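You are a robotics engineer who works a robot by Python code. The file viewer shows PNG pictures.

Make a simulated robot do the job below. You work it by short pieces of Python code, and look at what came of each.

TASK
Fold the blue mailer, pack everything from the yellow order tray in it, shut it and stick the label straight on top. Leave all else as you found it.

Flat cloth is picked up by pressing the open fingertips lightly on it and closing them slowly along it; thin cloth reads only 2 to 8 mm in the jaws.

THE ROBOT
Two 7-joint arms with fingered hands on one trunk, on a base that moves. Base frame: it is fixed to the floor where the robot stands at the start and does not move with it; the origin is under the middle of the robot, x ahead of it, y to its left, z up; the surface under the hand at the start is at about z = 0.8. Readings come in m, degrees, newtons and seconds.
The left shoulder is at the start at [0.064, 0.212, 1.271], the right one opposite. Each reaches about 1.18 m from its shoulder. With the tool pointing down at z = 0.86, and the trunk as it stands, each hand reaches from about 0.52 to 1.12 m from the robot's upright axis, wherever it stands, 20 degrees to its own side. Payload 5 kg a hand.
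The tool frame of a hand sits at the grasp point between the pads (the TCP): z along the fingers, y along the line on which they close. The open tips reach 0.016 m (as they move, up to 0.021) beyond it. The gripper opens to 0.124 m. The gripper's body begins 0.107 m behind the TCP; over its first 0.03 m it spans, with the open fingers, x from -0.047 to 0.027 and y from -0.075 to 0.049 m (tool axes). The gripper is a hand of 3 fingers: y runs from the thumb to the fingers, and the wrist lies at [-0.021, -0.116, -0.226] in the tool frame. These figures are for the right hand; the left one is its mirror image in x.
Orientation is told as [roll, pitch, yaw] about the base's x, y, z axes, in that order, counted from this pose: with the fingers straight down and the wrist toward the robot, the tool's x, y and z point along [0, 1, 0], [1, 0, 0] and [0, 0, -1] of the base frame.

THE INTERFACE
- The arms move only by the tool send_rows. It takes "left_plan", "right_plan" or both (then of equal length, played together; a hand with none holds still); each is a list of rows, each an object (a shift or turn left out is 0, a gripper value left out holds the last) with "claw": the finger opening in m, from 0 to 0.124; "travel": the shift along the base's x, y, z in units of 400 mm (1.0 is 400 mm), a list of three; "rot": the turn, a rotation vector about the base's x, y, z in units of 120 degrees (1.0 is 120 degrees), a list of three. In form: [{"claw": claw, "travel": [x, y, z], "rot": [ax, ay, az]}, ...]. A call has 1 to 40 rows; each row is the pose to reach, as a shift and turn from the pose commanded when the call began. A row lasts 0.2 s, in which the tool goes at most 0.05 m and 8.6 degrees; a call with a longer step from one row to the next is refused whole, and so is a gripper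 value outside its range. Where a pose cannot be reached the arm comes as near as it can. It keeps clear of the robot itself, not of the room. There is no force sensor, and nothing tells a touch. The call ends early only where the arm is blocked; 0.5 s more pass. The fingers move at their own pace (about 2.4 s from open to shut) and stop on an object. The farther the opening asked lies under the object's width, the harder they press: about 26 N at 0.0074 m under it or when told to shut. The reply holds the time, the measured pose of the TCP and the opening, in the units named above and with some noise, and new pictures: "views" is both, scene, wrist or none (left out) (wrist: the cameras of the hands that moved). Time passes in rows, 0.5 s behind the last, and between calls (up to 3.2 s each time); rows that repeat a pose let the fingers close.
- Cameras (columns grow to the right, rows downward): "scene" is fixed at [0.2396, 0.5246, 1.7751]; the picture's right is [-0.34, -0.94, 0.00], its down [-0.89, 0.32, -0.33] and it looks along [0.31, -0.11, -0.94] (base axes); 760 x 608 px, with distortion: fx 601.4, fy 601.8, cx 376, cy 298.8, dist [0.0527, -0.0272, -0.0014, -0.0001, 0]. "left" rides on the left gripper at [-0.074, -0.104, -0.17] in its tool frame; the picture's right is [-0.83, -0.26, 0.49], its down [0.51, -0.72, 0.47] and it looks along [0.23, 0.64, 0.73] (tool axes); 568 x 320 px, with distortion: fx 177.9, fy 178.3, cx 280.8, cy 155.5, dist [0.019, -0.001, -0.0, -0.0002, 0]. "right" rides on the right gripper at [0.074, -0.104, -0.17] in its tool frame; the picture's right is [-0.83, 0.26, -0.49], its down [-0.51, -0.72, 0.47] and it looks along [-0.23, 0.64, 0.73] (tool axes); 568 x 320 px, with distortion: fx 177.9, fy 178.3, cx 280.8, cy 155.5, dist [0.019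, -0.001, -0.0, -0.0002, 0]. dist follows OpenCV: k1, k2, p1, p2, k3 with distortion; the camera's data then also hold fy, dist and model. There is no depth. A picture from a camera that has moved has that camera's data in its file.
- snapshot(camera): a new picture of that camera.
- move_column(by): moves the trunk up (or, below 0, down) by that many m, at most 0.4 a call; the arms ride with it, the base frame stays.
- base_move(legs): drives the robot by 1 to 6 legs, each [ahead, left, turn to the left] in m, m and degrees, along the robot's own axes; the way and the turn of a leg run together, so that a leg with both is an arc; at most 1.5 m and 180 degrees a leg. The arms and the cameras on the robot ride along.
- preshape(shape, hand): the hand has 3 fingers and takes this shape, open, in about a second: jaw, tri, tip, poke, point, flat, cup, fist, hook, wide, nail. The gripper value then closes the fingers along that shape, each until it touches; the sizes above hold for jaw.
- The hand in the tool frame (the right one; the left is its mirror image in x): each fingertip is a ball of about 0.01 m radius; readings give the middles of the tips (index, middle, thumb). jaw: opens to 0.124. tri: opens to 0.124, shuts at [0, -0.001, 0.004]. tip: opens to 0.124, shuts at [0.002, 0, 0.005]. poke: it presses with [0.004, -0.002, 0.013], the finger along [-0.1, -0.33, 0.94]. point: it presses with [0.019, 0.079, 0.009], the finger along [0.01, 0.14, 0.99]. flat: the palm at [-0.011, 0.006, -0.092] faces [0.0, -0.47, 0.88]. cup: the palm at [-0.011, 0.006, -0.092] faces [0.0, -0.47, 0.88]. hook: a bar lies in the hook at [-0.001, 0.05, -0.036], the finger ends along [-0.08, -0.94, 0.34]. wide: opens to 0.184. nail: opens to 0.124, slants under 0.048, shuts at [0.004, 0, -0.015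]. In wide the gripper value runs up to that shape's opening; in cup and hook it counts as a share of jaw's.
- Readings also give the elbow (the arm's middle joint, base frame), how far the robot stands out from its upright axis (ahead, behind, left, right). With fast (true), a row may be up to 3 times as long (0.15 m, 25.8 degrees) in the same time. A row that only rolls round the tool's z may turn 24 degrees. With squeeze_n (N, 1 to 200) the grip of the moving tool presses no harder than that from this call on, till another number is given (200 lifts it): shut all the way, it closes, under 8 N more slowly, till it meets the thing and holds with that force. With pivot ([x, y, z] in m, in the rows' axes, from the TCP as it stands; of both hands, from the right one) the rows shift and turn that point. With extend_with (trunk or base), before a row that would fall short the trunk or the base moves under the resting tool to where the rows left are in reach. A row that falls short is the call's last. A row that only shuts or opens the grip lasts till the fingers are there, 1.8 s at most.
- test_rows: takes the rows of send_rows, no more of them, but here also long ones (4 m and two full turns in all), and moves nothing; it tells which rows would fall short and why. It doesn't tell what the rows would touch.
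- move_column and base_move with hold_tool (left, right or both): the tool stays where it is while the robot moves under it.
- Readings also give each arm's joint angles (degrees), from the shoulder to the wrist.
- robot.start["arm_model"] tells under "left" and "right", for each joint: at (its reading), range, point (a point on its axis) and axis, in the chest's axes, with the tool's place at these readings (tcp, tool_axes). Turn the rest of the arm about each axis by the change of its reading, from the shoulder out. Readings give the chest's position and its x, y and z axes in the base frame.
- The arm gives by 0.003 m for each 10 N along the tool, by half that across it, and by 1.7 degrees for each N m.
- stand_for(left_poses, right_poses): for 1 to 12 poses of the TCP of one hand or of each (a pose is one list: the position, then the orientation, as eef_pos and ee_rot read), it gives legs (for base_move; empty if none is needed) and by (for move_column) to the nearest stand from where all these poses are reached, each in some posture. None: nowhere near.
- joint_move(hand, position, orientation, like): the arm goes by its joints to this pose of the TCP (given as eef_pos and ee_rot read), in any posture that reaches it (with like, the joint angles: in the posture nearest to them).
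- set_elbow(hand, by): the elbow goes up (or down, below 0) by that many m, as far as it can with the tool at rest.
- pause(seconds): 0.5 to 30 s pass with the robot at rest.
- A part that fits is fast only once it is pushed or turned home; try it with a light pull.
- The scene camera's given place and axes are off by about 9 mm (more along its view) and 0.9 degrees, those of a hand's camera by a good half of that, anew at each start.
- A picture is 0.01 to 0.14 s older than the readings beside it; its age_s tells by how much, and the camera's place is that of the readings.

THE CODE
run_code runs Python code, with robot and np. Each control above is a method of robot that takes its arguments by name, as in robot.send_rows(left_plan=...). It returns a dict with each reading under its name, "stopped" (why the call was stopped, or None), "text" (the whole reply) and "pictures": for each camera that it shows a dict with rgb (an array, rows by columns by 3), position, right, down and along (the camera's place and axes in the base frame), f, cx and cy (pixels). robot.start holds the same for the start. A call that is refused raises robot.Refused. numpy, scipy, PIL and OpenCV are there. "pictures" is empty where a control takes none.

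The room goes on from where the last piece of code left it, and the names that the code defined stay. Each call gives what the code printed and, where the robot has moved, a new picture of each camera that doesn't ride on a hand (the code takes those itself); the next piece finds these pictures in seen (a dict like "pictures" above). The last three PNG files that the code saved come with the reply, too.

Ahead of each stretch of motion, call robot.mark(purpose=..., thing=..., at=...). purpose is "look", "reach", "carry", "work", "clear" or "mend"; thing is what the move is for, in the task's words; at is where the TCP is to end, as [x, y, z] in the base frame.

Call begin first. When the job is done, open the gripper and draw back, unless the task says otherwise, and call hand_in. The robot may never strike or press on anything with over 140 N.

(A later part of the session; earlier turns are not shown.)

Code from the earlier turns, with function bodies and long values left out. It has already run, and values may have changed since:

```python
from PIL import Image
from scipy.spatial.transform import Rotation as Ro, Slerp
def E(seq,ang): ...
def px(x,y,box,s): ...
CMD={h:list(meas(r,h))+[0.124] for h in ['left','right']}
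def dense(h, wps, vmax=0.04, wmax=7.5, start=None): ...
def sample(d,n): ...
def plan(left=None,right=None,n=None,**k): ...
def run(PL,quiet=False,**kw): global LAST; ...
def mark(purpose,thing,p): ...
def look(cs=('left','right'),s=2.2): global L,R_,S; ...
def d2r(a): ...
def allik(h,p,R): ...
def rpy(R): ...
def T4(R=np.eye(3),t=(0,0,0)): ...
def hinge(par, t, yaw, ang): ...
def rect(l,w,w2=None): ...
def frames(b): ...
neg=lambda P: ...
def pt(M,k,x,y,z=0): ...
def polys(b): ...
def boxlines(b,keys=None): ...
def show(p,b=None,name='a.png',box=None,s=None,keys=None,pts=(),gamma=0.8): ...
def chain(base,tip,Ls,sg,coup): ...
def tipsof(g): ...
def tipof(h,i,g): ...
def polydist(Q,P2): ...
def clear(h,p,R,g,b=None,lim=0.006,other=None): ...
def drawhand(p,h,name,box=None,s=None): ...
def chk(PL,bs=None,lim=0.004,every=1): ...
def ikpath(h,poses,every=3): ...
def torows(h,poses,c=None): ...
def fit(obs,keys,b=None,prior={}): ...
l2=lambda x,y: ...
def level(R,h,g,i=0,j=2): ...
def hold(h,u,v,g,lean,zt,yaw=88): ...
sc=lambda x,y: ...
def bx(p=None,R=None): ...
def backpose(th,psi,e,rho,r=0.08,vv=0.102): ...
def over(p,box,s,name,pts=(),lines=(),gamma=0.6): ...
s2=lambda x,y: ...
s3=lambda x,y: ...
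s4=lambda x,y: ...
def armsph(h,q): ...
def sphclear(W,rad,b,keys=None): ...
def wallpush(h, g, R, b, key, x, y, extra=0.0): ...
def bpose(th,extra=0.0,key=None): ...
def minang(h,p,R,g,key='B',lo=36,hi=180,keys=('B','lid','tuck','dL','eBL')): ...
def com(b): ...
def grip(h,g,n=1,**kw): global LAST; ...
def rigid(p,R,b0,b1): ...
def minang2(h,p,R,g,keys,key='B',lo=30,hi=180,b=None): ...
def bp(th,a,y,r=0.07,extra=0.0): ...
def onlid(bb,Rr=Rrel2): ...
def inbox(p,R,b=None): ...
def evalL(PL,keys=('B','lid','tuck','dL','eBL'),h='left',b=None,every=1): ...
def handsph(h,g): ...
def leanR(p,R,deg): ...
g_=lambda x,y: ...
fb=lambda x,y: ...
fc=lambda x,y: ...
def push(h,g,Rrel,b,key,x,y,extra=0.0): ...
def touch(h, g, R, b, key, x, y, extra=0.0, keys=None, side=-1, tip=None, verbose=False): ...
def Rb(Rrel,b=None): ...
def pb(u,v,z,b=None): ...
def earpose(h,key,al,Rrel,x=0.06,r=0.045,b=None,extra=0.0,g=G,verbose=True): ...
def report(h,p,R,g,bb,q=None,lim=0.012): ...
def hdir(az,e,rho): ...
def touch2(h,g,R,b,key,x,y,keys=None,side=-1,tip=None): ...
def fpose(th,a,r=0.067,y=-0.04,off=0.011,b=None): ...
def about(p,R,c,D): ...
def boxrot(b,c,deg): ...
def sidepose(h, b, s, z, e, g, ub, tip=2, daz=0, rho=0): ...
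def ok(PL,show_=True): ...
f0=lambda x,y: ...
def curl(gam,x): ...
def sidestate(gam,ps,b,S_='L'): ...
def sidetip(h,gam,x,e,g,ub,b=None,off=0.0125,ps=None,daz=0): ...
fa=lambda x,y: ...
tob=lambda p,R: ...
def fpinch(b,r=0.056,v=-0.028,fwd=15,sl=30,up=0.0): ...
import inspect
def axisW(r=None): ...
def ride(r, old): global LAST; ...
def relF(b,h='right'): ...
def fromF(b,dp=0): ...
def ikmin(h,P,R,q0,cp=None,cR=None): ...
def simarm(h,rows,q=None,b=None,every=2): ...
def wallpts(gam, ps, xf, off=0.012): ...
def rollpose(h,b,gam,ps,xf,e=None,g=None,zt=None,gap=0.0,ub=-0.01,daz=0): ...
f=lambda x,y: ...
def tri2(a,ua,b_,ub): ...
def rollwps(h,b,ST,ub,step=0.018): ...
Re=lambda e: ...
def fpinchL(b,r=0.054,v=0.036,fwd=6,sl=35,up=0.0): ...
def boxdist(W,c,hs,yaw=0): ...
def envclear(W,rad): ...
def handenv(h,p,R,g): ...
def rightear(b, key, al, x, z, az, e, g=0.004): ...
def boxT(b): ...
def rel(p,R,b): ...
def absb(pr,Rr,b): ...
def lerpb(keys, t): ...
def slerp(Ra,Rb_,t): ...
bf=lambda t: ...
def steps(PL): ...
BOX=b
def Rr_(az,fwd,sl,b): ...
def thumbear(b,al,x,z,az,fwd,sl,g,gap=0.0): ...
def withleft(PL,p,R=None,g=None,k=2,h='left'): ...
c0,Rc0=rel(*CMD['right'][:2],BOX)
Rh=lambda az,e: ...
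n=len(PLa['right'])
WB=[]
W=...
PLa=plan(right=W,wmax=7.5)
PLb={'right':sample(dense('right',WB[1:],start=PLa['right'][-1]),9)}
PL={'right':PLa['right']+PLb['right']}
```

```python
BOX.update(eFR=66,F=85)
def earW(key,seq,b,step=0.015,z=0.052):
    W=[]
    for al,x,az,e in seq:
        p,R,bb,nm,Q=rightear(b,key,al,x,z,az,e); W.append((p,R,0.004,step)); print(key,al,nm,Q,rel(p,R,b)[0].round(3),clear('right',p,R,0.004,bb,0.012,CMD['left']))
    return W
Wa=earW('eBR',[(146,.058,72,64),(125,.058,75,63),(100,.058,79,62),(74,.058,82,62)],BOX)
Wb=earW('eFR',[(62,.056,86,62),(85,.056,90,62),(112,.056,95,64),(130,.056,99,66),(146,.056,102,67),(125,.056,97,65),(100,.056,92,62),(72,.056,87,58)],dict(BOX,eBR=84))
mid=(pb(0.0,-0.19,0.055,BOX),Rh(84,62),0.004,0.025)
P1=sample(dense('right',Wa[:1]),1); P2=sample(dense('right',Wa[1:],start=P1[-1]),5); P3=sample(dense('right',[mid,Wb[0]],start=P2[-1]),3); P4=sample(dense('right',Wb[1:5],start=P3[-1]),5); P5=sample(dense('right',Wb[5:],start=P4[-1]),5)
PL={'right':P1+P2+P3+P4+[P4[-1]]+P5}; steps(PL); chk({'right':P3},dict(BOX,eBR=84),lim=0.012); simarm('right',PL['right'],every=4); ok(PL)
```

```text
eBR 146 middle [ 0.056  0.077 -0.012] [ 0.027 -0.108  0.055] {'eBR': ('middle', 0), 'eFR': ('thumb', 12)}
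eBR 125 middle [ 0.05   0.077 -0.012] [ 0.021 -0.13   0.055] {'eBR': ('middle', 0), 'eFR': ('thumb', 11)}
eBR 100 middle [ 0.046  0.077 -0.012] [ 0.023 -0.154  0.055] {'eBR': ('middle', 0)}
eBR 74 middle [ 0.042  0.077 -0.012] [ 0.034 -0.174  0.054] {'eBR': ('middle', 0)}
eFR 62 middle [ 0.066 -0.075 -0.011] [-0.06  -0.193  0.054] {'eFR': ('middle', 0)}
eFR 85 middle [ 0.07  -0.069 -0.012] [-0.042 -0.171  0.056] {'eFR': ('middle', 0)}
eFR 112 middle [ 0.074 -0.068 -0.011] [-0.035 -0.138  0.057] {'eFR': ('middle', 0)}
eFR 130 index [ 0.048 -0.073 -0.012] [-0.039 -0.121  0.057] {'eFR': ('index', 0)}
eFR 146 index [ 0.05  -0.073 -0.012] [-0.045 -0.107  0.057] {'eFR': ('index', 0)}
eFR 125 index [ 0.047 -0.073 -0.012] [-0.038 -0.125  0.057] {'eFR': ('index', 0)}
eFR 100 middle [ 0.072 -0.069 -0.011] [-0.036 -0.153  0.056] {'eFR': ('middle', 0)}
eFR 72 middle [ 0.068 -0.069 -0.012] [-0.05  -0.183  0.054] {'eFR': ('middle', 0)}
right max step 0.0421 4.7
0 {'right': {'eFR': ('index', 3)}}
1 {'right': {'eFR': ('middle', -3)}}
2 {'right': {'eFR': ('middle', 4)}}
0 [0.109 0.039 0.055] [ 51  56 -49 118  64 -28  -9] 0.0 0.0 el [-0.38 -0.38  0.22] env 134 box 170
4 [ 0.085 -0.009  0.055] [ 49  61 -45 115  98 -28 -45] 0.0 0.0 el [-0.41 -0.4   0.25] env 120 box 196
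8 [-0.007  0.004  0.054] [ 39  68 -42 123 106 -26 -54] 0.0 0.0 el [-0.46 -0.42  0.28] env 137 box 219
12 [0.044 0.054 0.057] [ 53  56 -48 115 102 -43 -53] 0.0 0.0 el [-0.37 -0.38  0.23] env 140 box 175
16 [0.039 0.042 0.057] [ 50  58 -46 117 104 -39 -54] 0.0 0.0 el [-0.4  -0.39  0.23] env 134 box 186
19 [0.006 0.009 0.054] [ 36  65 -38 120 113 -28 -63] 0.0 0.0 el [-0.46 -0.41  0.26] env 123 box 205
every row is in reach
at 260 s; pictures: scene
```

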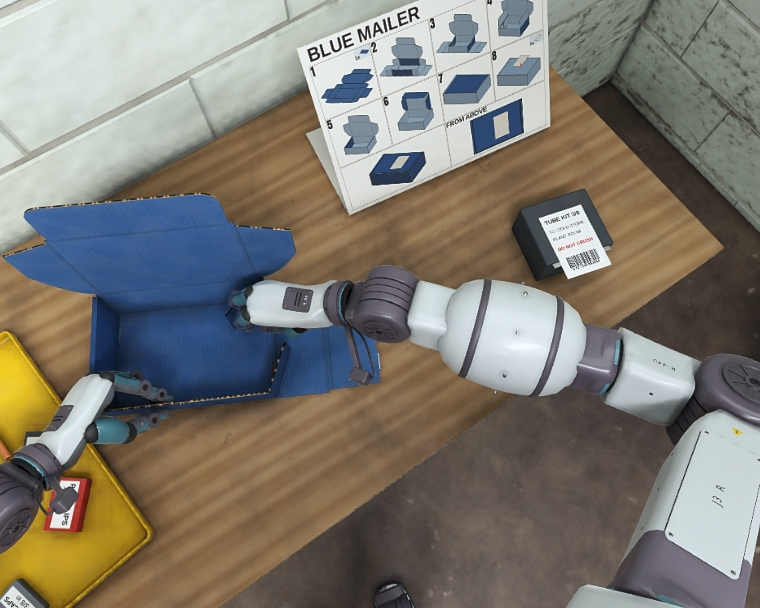

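```python
P3=[(pb(0.020,-0.196,0.054,BOX),Rh(83,62),0.004),(pb(-0.015,-0.202,0.054,BOX),Rh(85,62),0.004),(pb(-0.045,-0.194,0.054,BOX),Rh(87,62),0.004)]
P4=sample(dense('right',Wb[1:5],start=P3[-1]),5)
PL={'right':P1+P2+P3+P4+P5}; steps(PL); chk({'right':P3},dict(BOX,eBR=84),lim=0.012)
if ok(PL):
    mark('mend','blue mailer (right front ear sprang back)',PL['right'][-1][0])
    r=run(PL); BOX.update(eFR=80,eBR=80)
    look(()); show(S,BOX,'a.png',box=(180,250,400,430),keys=['base','F','eFR','iR','eBR']); show(L,BOX,'c.png',box=(240,80,480,240),keys=['base','F','eFR','iR','eBR'],gamma=0.7)
```

```text
right max step 0.0355 4.7
2 {'right': {'eFR': ('middle', 0)}}
every row is in reach
["right joints allow a turn about the tool's z of: [10.0, -170.0]"]
t 264.5 stopped None
left pos [0.0731 0.2219 0.0543] err mm [-0.  -1.6  5.2] rot err [-0.1 -0.3  0.2] w 0.0 q [44.9, 55.6, -44.4, 124.4, 53.1, -39.2, 44.7] elbow [-0.21  0.79  0.21]
   tips [[0.0732, 0.2114, 0.0551], [0.0848, 0.2282, 0.0428], [0.0632, 0.2255, 0.0507]]
right pos [0.006  0.0087 0.0531] err mm [ 0.  -0.2 -1.3] rot err [-0.1 -0.1  0.2] w 0.0038 q [40.0, 66.4, -43.3, 120.4, 116.8, -25.9, -66.3] elbow [-0.46 -0.41  0.27]
   tips [[0.0056, 0.0244, 0.0552], [0.0256, 0.0117, 0.0552], [0.0015, 0.0006, 0.0427]]
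at 265 s; pictures: scene, a.png, c.png
```

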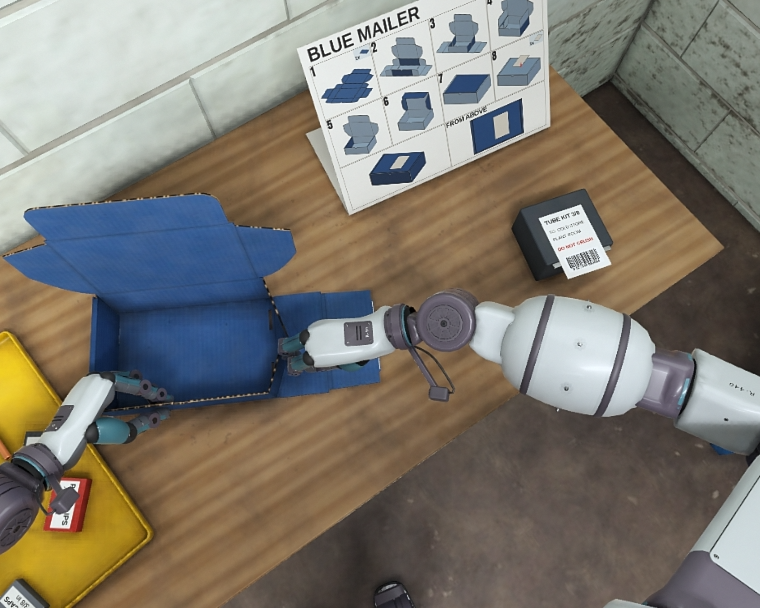

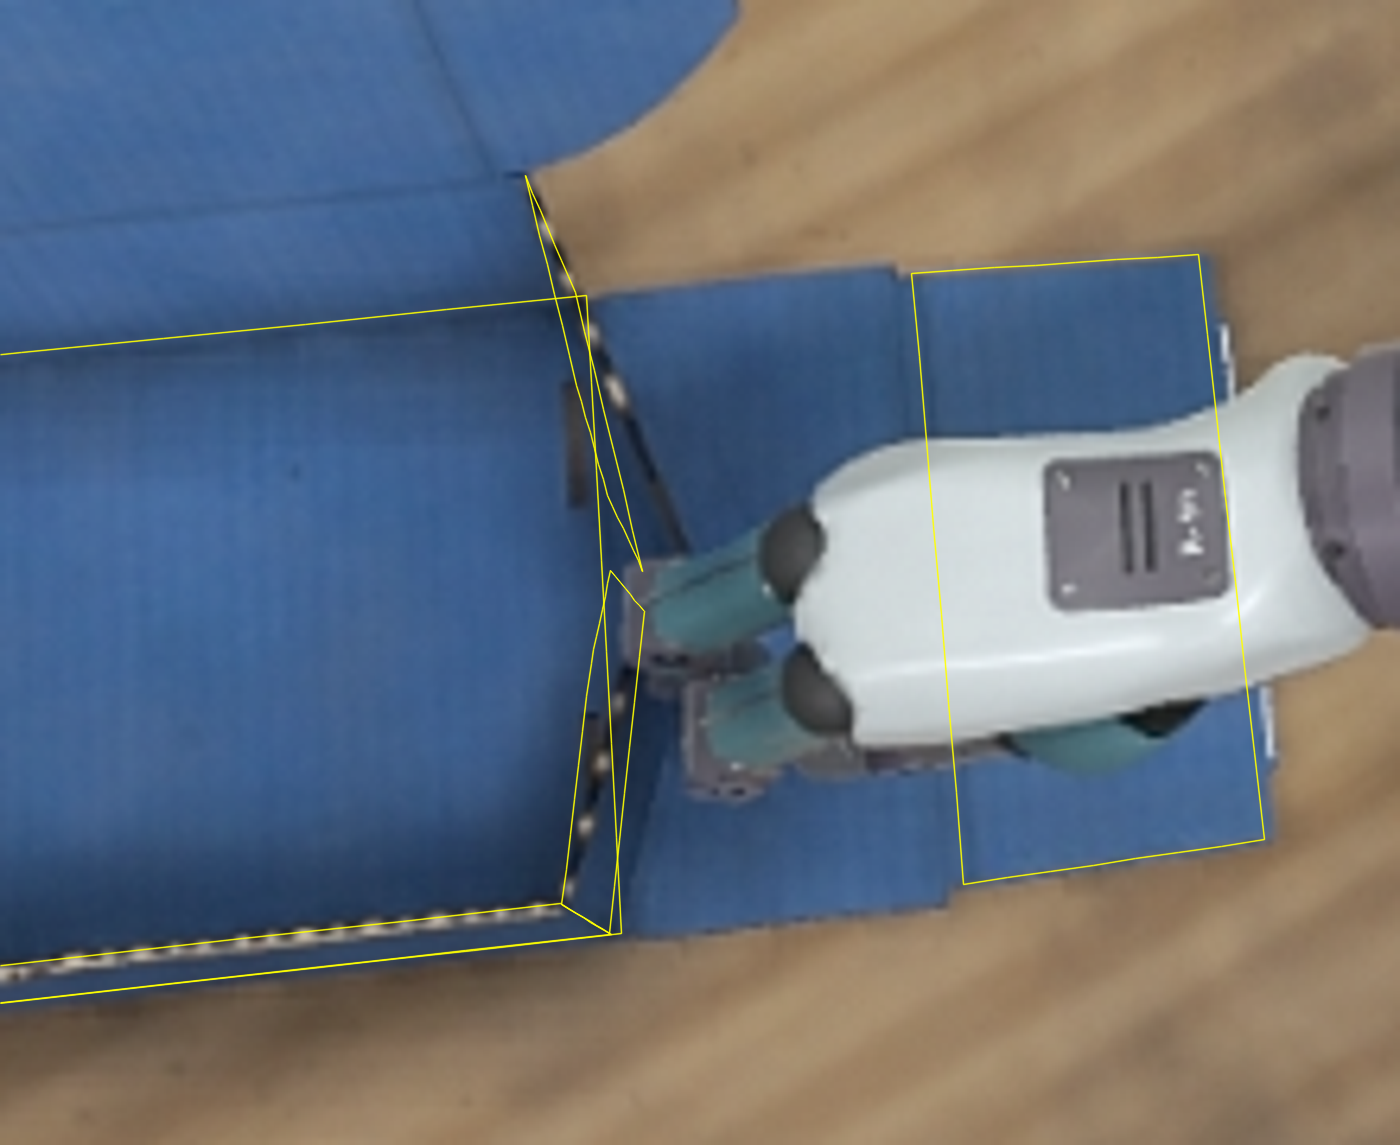

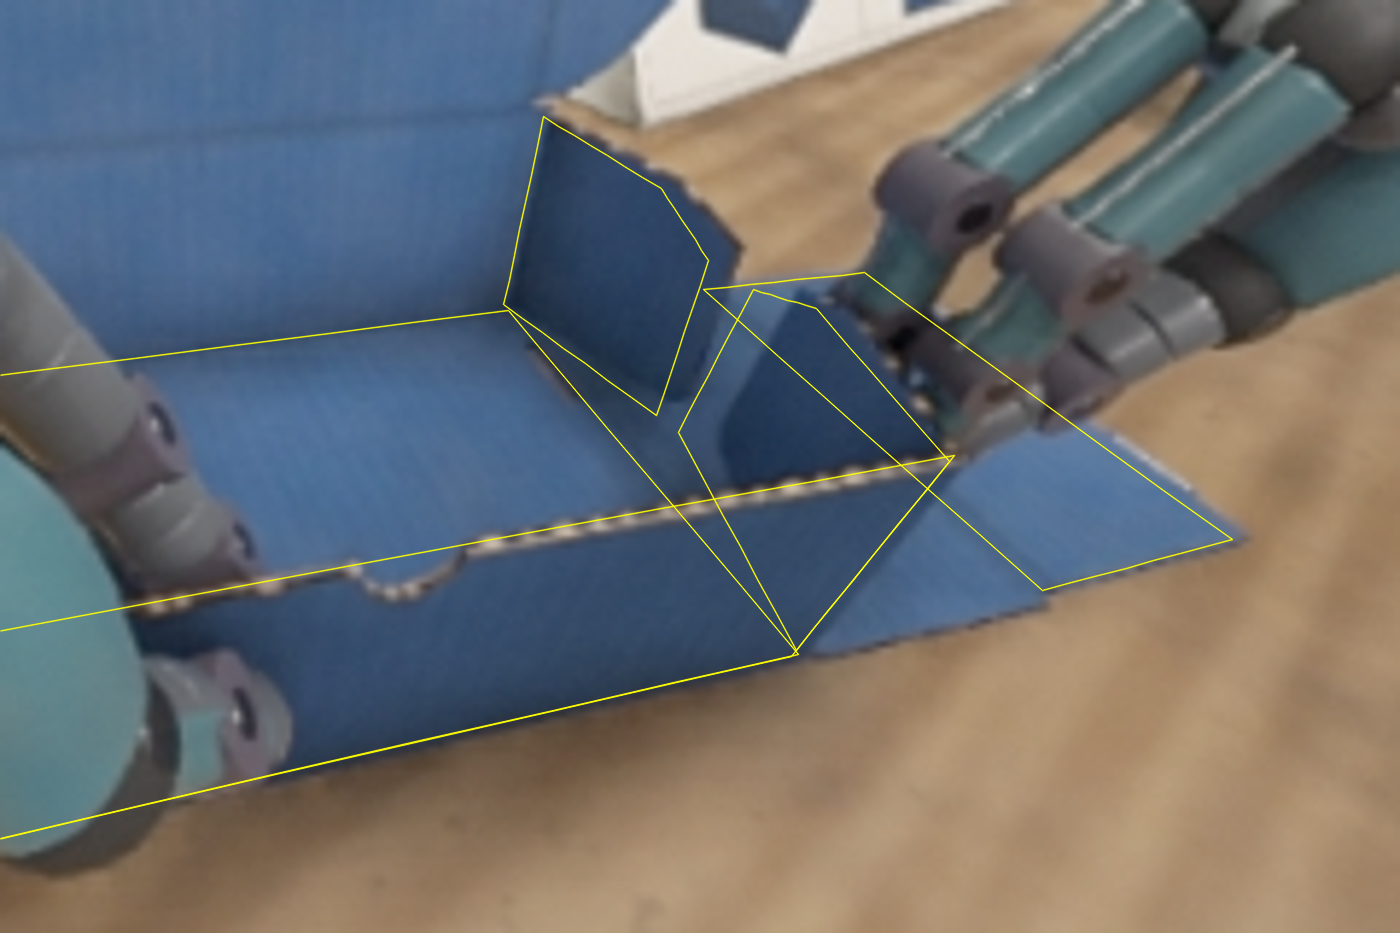

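```python
BOX.update(eFR=71,eBR=70.5,u=0.1352,v=0.1462)
def tilt(b,ang):
    # box rolled about its left bottom edge, right side up
    c=pb(0,0.133,0,b); ax=E('z',b['yaw'])@np.array([1.,0,0]); dR=Ro.from_rotvec(-ax*d2r(ang)).as_matrix()
    o=c+dR@(np.array([b['u'],b['v'],b['z']])-c)
    return dict(b,u=o[0],v=o[1],z=o[2],roll=-ang),c,dR
def thumbpose(b,s,z,e,g,ub,daz=0):
    R=Rb(hdir(90-daz,e,0),b); return pb(ub,-(0.132-s),z,dict(b,z=0.001,roll=0))-R@tipof('right',2,g),R,g
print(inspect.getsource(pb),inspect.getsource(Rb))
BT,cc,dR=tilt(BOX,7.5); print(pt(frames(BT),'iR',0.081,0).round(3), rel(pt(frames(BT),'iR',0.081,0),np.eye(3),BOX)[0].round(3))
plm=CMD['left'][0]+[0,0,0.005]; plT=cc+dR@(plm-cc); RlT=dR@CMD['left'][1]
UBR=-0.045; GT=0.056
pre=thumbpose(BOX,-0.192,0.024,36,GT,UBR,daz=12); ins=thumbpose(BOX,-0.147,0.022,35,GT,UBR,daz=12)
for P_ in (pre,ins):
    print(handenv('right',*P_),end=' '); report('right',*P_,BT,lim=0.02)
PLr=plan(right=[(pb(-0.05,-0.27,0.058,BOX),Rh(81,43),0.04,0.035),pre+(0.025,)],wmax=6); n=len(PLr['right']); print(n)
chk(PLr,lim=0.012); simarm('right',PLr['right'])
```

```text
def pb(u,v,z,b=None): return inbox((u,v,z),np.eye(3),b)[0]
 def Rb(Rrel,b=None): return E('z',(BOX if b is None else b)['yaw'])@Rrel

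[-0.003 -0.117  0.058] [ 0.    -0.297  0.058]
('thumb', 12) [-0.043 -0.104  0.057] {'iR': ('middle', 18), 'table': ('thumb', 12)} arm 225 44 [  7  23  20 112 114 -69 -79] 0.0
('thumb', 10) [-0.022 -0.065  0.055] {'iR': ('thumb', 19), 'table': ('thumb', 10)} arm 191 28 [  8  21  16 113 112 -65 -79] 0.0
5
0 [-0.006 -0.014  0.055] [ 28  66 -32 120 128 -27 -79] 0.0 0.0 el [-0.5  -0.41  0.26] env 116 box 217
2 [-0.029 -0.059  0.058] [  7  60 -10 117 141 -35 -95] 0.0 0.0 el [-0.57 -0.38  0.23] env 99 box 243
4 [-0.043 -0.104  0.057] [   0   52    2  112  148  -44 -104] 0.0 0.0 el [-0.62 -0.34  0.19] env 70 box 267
at 265 s; pictures: none, as the robot has not moved
```

```python
BT,cc,dR=tilt(BOX,7.0)
rowsL=[tuple(CMD['left'])]*3+[(plm,CMD['left'][1],0.0)]
for a in (2.5,5,7):
    _,_,d_=tilt(BOX,a); rowsL.append((cc+d_@(plm-cc),d_@CMD['left'][1],0.0))
LH=[np.array(CMD['left'][0]),CMD['left'][1].copy()]
PLr={'right':sample(dense('right',[(pb(-0.05,-0.272,0.060,BOX),Rh(81,43),0.042,0.035),pre+(0.025,)]),5)}
PL={'left':rowsL,'right':PLr['right']+[PLr['right'][-1]]*2}; steps(PL)
if ok(PL):
    mark('reach','blue mailer (right side panel)',pre[0])
    r=run(PL)
    look(()); show(S,BT,'a.png',box=(60,200,460,480),keys=['base','F','eFR','iR','eBR']); show(R_,BT,'b.png',box=(120,60,440,300),keys=['base','F','eFR','iR','eBR','oR'],gamma=0.7)
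```

```text
left max step 0.005 2.5
right max step 0.0248 5.6
every row is in reach
["left joints allow a turn about the tool's z of: [10.0, -130.0]", "right joints allow a turn about the tool's z of: [100.0, -130.0]"]
t 267.1 stopped None
left pos [0.0764 0.2275 0.0633] err mm [-0.2 -2.5 -1.8] rot err [ 0.2 -0.4 -0.1] w 0.0 q [44.7, 57.8, -44.5, 122.5, 63.6, -32.8, 40.1] elbow [-0.21  0.8   0.22]
   tips [[0.0765, 0.2171, 0.0652], [0.0874, 0.2325, 0.0506], [0.0654, 0.2309, 0.0597]]
right pos [-0.0417 -0.1037  0.0574] err mm [1.1 0.2 0.5] rot err [ 0.2 -0.3  0. ] w 0.0536 q [-0.3, 54.6, -0.7, 112.1, 153.0, -42.9, -108.3] elbow [-0.61 -0.35  0.2 ]
   tips [[-0.0312, -0.0781, 0.0859], [-0.0135, -0.0937, 0.0851], [-0.0537, -0.1182, 0.0242]]
at 267 s; pictures: scene, a.png, b.png
```

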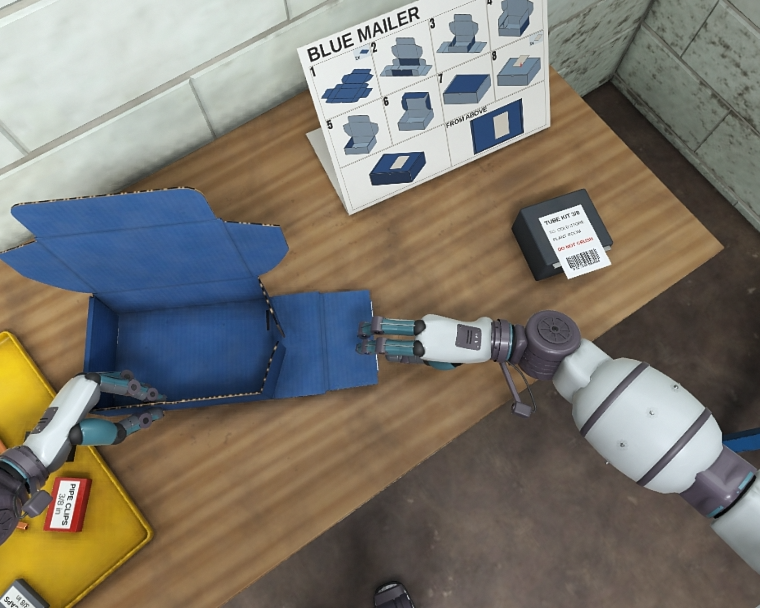

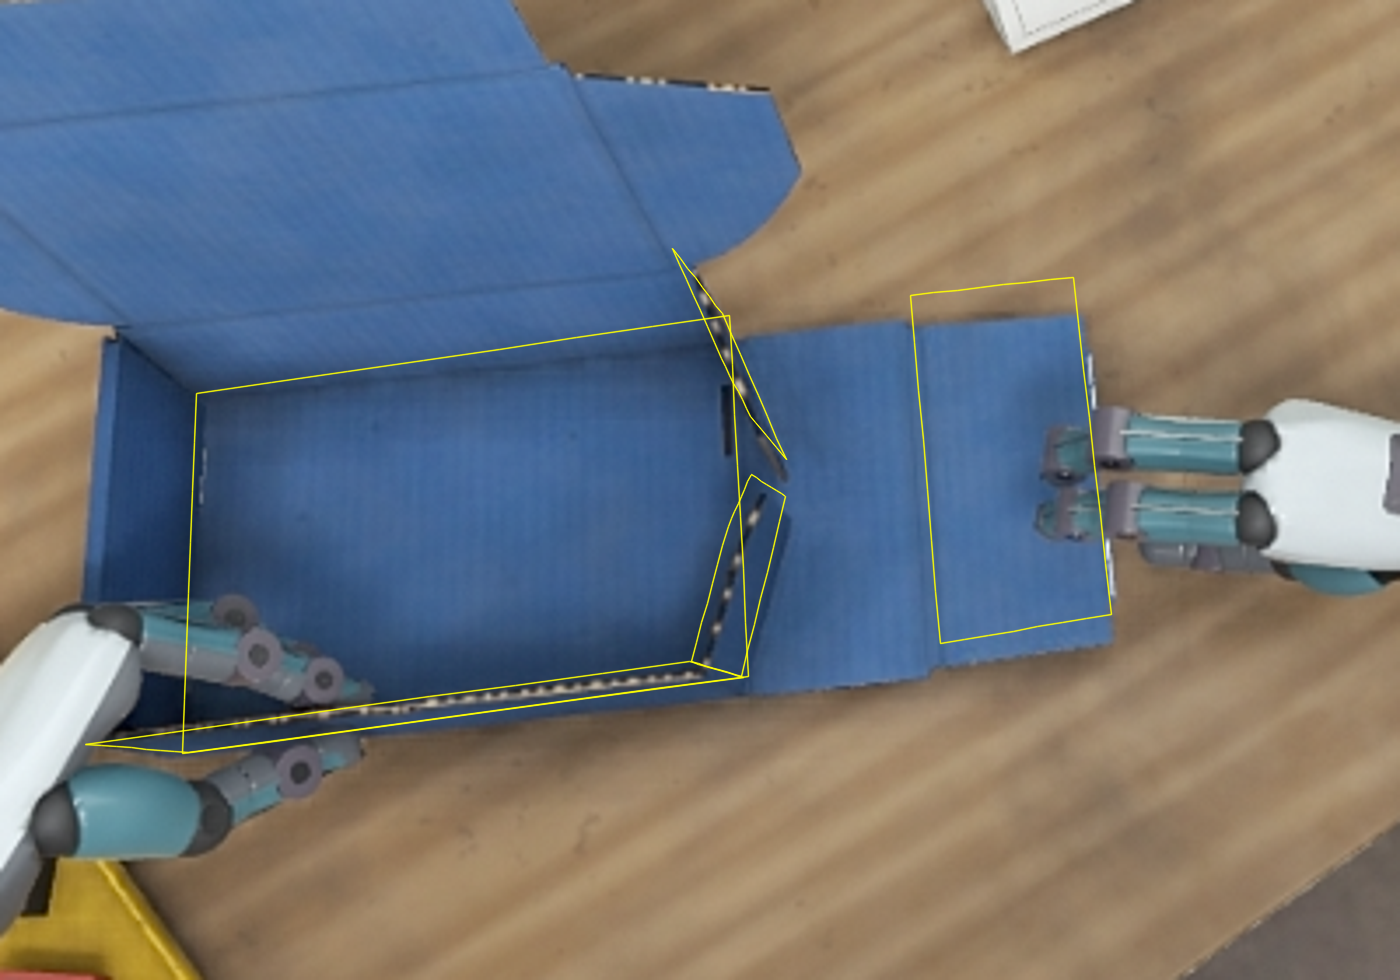

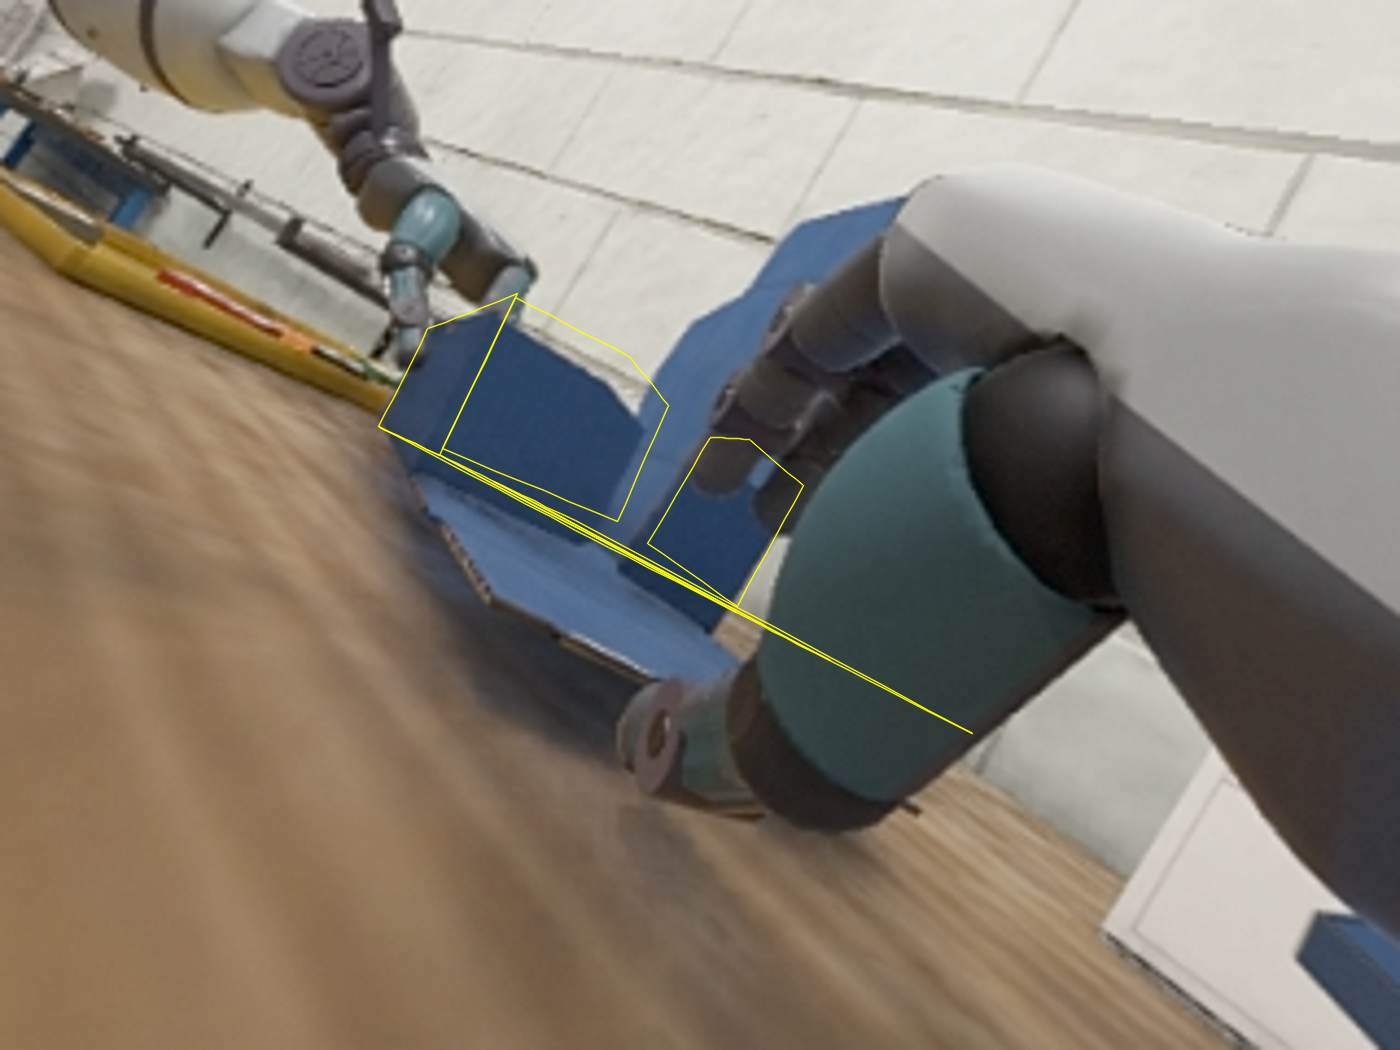

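```python
bs=(60,200,460,480); ss=3.5; br=(120,60,440,300); sr=1400/320
obs=[(S,('iR',0.078,0.081),px(1078,316,bs,ss)),(S,('iR',0.078,-0.081),px(1112,645,bs,ss)),(S,('base',0.046,-0.127),px(727,420,bs,ss)),(S,('B',0.08,0.13),px(116,328,bs,ss)),(S,('base',-0.087,-0.132),px(752,695,bs,ss)),(S,('dR',0.071,0.137),px(770,90,bs,ss)),(S,('F',0.08,0.13),px(703,672,bs,ss)),
(R_,('iR',0.078,-0.081),px(490,600,br,sr)),(R_,('base',-0.087,-0.132),px(410,472,br,sr)),(R_,('F',0.08,0.13),px(498,307,br,sr)),(R_,('base',0.087,-0.132),px(712,635,br,sr))]
bt=fit(obs,['u','v','z','yaw','roll','pitch','oR'],BT)
M=frames(bt); print([pt(M,*q_).round(3) for q_ in [('iR',0.081,-0.04),('base',0.087,0.132),('base',-0.087,0.132),('base',-0.087,-0.132),('base',0.087,-0.132)]])
im=S['rgb'][280:420,80:180].astype(float)/255; im=(np.clip(im*1.6,0,1)**0.7*255).astype(np.uint8); Image.fromarray(im).resize((900,1260),Image.BICUBIC).save('a.png')
```

```text
{'u': 0.1324, 'v': 0.1506, 'z': 0.0122, 'yaw': -28.6, 'roll': -3.0, 'pitch': -1.6, 'oR': -1.1} res [0.4 0.2 0.7 0.5 0.8 0.2 0.8 0.1 0.5 0.6 0.3]
[array([-0.046, -0.094,  0.026]), array([0.272, 0.225, 0.003]), array([0.119, 0.308, 0.008]), array([-0.007,  0.076,  0.022]), array([ 0.146, -0.007,  0.017])]
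at 267 s; pictures: a.png
```

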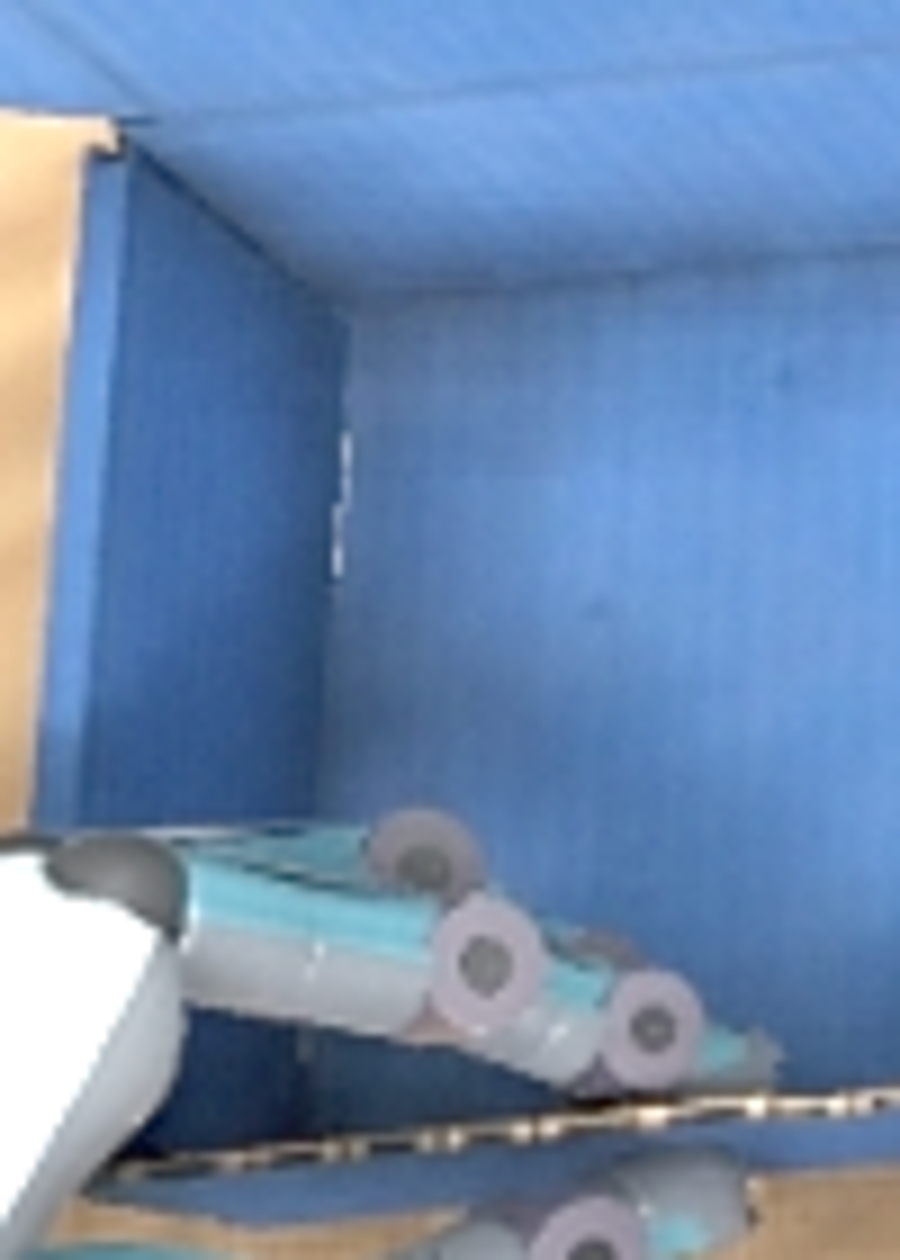

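```python
def tpose(gam,ps,x,e,g,b=None,daz=10,ub=None):
    p,R,bb=sidetip('right',gam,x,e,g,UBR if ub is None else ub,b=BOX if b is None else b,ps=ps,daz=daz); return p,R,g
BOX.update(u=0.135,v=0.1465,yaw=-28.1)
_,_,d_=tilt(BOX,10.0); up=(cc+d_@(plm-cc)+[0,0,0.006],d_@LH[1],0.0)
ins0=thumbpose(BOX,-0.185,0.020,35,GT,UBR,daz=12); ins=thumbpose(BOX,-0.146,0.021,35,GT,UBR,daz=12)
T1=tpose(12,6,0.052,35,GT); T2=tpose(22,14,0.048,35,GT)
for P_,bb in [(T1,sidestate(12,6,BOX,'R')),(T2,sidestate(22,14,BOX,'R'))]:
    print(handenv('right',*P_),end=' '); report('right',*P_,bb,lim=0.02)
mixp=lambda A,B,t:(A[0]+(B[0]-A[0])*t,slerp(A[1],B[1],t),A[2]+(B[2]-A[2])*t)
cL=tuple(CMD['left']); cR=tuple(CMD['right']); dn=(LH[0],LH[1],0.0)
rowsL=[mixp(cL,up,0.5),up,up,up,up,mixp(up,dn,0.3),mixp(up,dn,0.6),mixp(up,dn,0.85),dn,dn,dn]
rowsR=[cR,ins0,mixp(ins0,ins,0.35),mixp(ins0,ins,0.7),ins,mixp(ins,T1,0.5),T1,T1,mixp(T1,T2,0.33),mixp(T1,T2,0.67),T2]
PL={'left':rowsL,'right':rowsR}; steps(PL); simarm('right',rowsR,every=3)
if ok(PL):
    mark('work','blue mailer (right side wall)',T2[0])
    r=run(PL); BOX=sidestate(22,14,BOX,'R')
    look(()); show(S,BOX,'a.png',box=(180,230,440,430),keys=['base','F','eFR','iR','eBR','oR']); show(R_,BOX,'b.png',box=(120,60,440,300),keys=['base','F','eFR','iR','eBR','oR'],gamma=0.7); show(L,BOX,'c.png',box=(240,80,480,240),keys=['base','F','eFR','iR','eBR','oR'],gamma=0.7)
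```

```text
('thumb', 12) [-0.02  -0.056  0.057] {'iR': ('thumb', 0), 'table': ('thumb', 12)} arm 189 27 [  9  22  15 113 112 -66 -79] 0.0
('thumb', 41) [-0.015 -0.046  0.086] {'iR': ('thumb', 0)} arm 193 46 [  9  23  14 117 111 -64 -74] 0.0
left max step 0.0086 3.0
right max step 0.0137 1.0
0 [-0.043 -0.104  0.057] [  -1   55    0  112  153  -43 -108] 0.0 0.0 el [-0.61 -0.35  0.21] env 72 box 269
3 [-0.029 -0.073  0.054] [   3   53   -5  113  151  -40 -108] 0.0 0.0 el [-0.6  -0.34  0.19] env 61 box 238
6 [-0.02  -0.056  0.057] [   6   53   -8  113  150  -39 -107] 0.0 0.0 el [-0.58 -0.35  0.18] env 59 box 223
9 [-0.017 -0.049  0.077] [   7   54   -8  116  150  -37 -105] 0.0 0.0 el [-0.58 -0.35  0.19] env 73 box 225
10 [-0.015 -0.046  0.086] [   7   55   -8  117  150  -36 -104] 0.0 0.0 el [-0.58 -0.36  0.2 ] env 81 box 226
every row is in reach
["left joints allow a turn about the tool's z of: [20.0, -130.0]", "right joints allow a turn about the tool's z of: [90.0, -140.0]"]
t 269.7 stopped None
left pos [0.0728 0.2244 0.0534] err mm [-0.4  0.9  4.3] rot err [-0.5 -0.2  0.1] w 0.0 q [44.7, 56.0, -44.3, 124.4, 53.4, -38.6, 44.5] elbow [-0.21  0.8   0.21]
   tips [[0.0729, 0.2138, 0.0543], [0.0845, 0.2305, 0.0418], [0.0611, 0.2275, 0.0498]]
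right pos [-0.0153 -0.0461  0.0853] err mm [-0.6 -0.4 -0.8] rot err [ 0.  -0.2  0.1] w 0.0568 q [6.5, 48.0, -2.4, 116.4, 138.1, -41.1, -93.8] elbow [-0.59 -0.32  0.15]
   tips [[-0.0058, -0.0205, 0.1142], [0.0123, -0.0356, 0.1134], [-0.0279, -0.0621, 0.0496]]
at 270 s; pictures: scene, a.png, b.png, c.png
```

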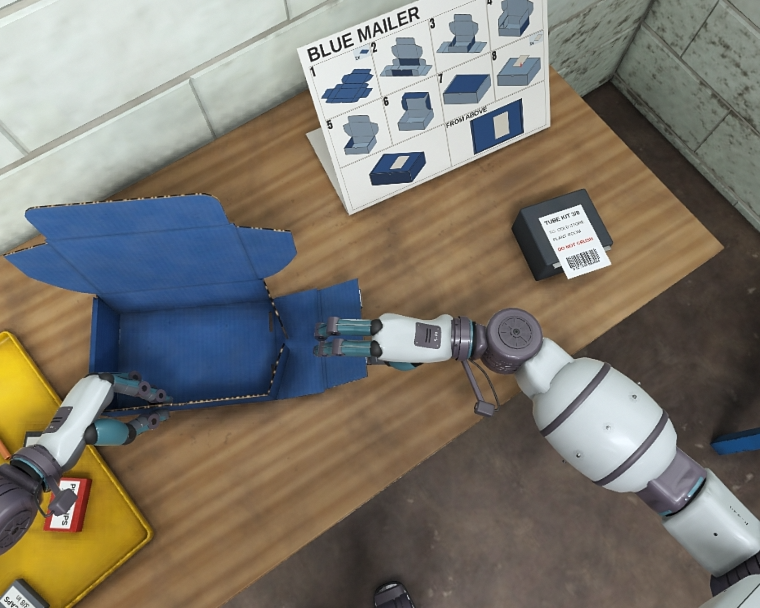

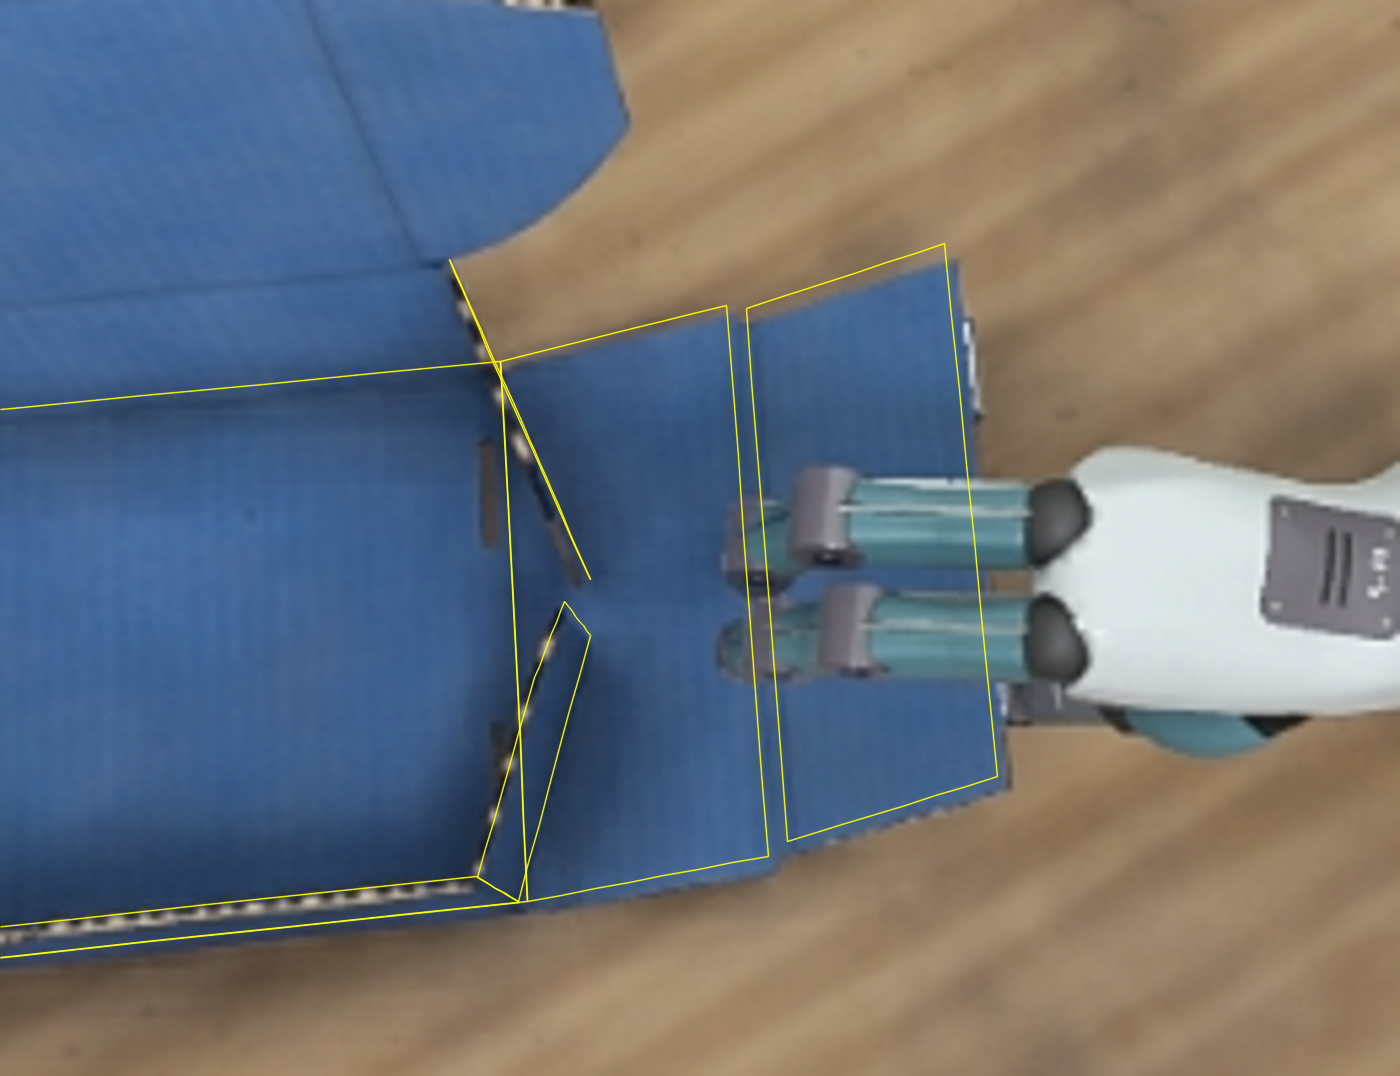

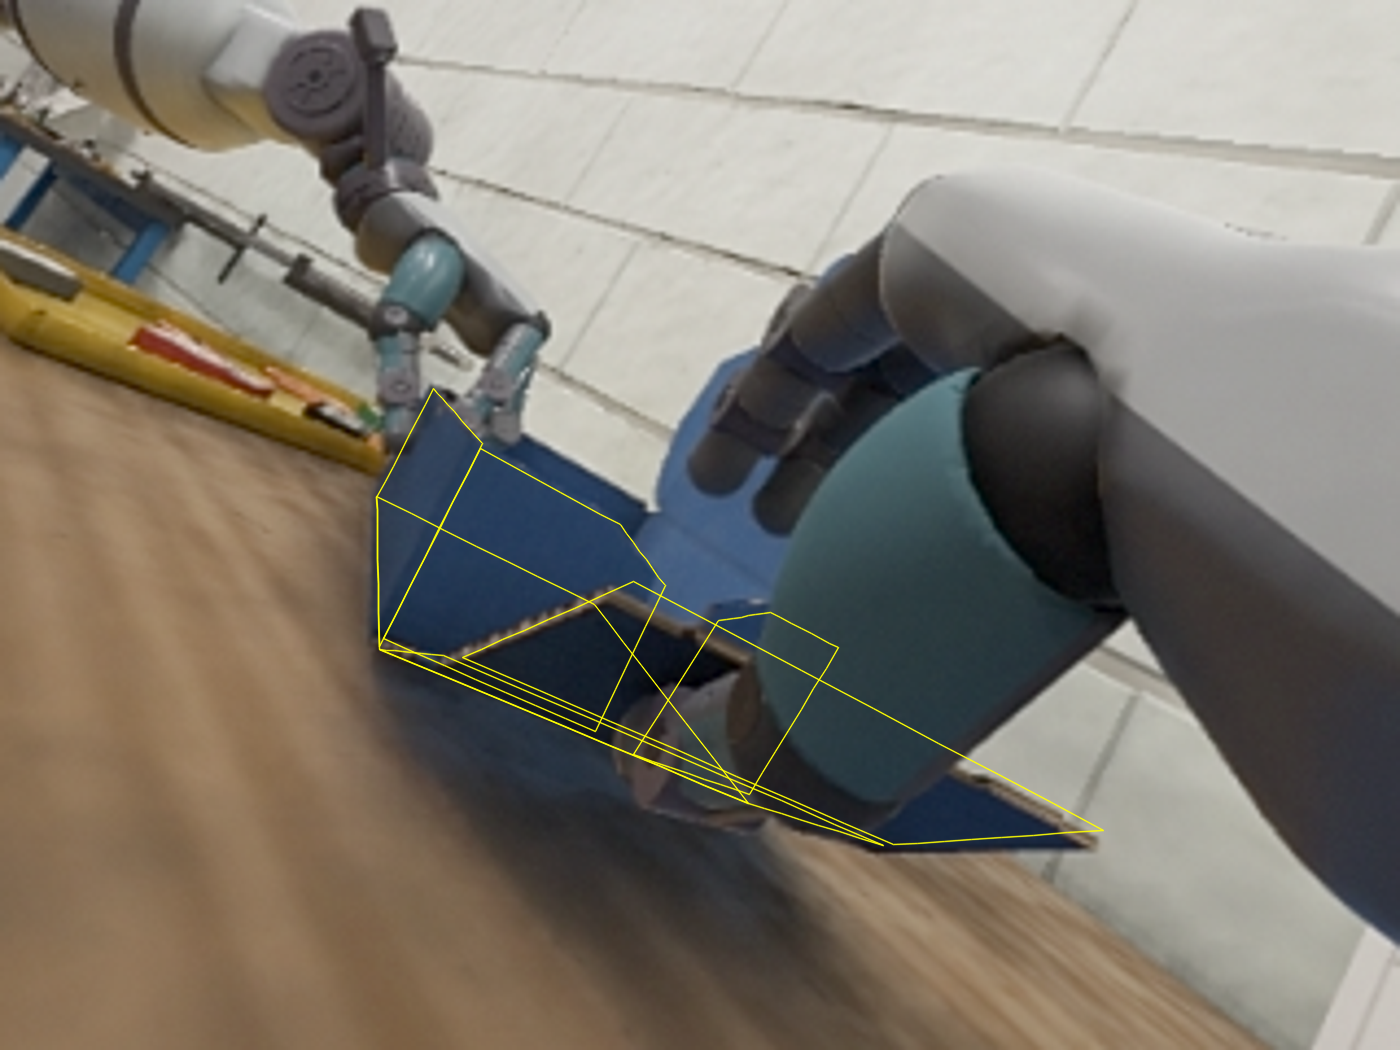

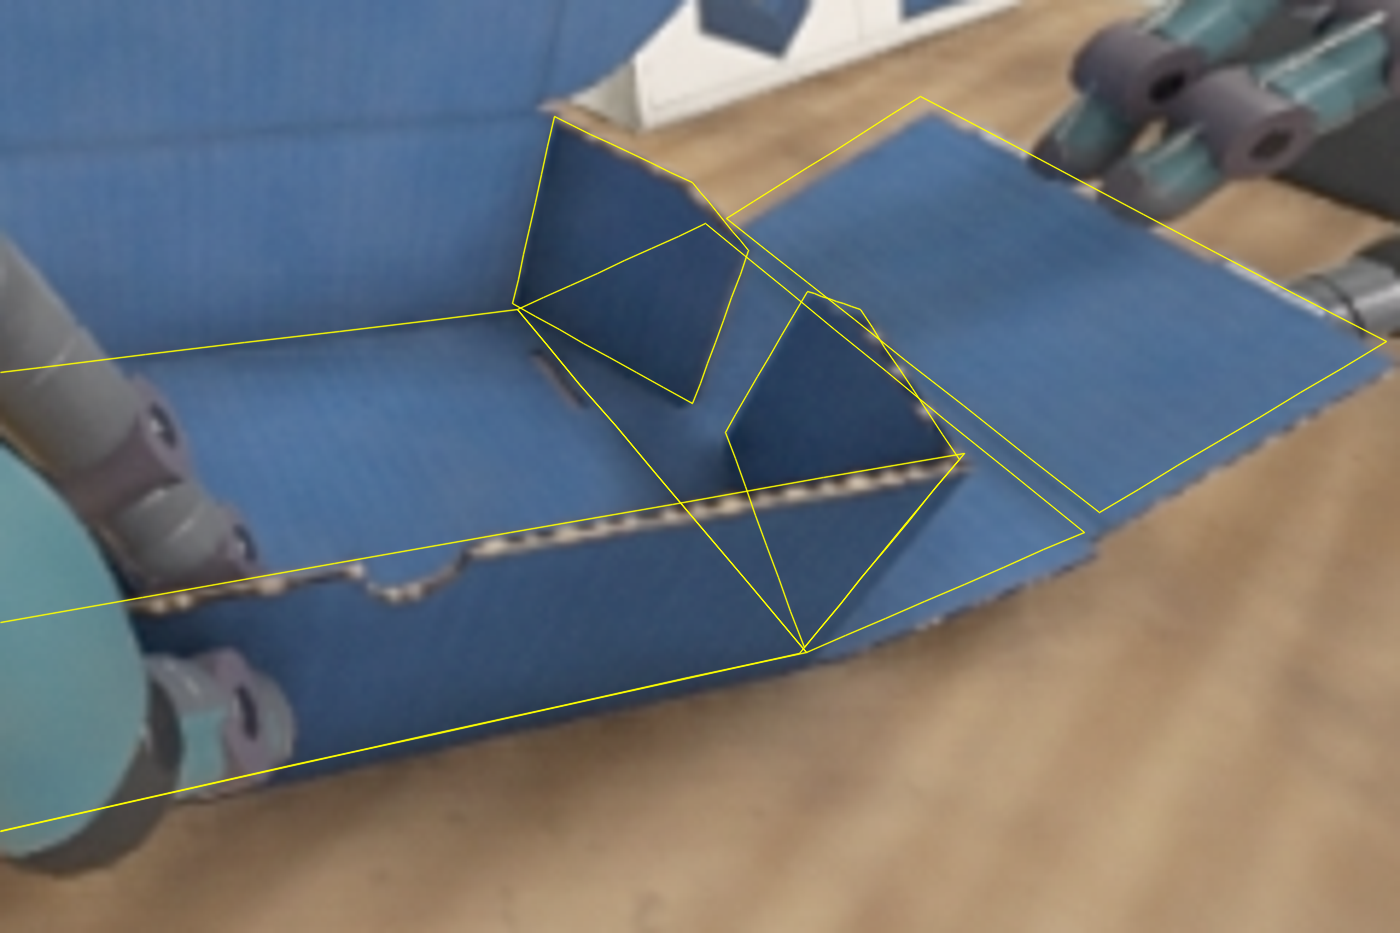

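```python
BOX.update(u=0.1335,v=0.1462,yaw=-28.2)
T3=tpose(34,22,0.043,35,GT)
PL={'right':[mixp(tuple(CMD['right']),T3,t) for t in (0.25,0.5,0.75,1)]}; steps(PL)
if ok(PL):
    r=run(PL); BOX=sidestate(34,22,BOX,'R'); BOX.update(eFR=78,eBR=80)
    look(()); show(S,BOX,'a.png',box=(180,230,440,430),keys=['base','F','eFR','iR','eBR','oR']); show(L,BOX,'c.png',box=(240,60,480,240),keys=['base','F','eFR','iR','eBR','oR'],gamma=0.7)
```

```text
right max step 0.0084 0.0
every row is in reach
["right joints allow a turn about the tool's z of: [80.0, -150.0]"]
t 271.0 stopped None
left pos [0.0726 0.2245 0.0536] err mm [-0.6  1.   4.5] rot err [-0.4 -0.3  0.1] w 0.0 q [44.8, 56.0, -44.2, 124.6, 53.4, -38.7, 44.6] elbow [-0.21  0.8   0.21]
   tips [[0.0726, 0.214, 0.0545], [0.0841, 0.2299, 0.0405], [0.0614, 0.2284, 0.0494]]
right pos [-0.0069 -0.0258  0.111 ] err mm [-0.1  1.5 -2.2] rot err [-0.1  0.   0.4] w 0.0555 q [8.5, 49.7, -4.2, 119.8, 136.6, -36.9, -90.3] elbow [-0.58 -0.33  0.16]
   tips [[0.0026, -0.0002, 0.1398], [0.0209, -0.0152, 0.139], [-0.0187, -0.0413, 0.0755]]
at 271 s; pictures: scene, a.png, c.png
```

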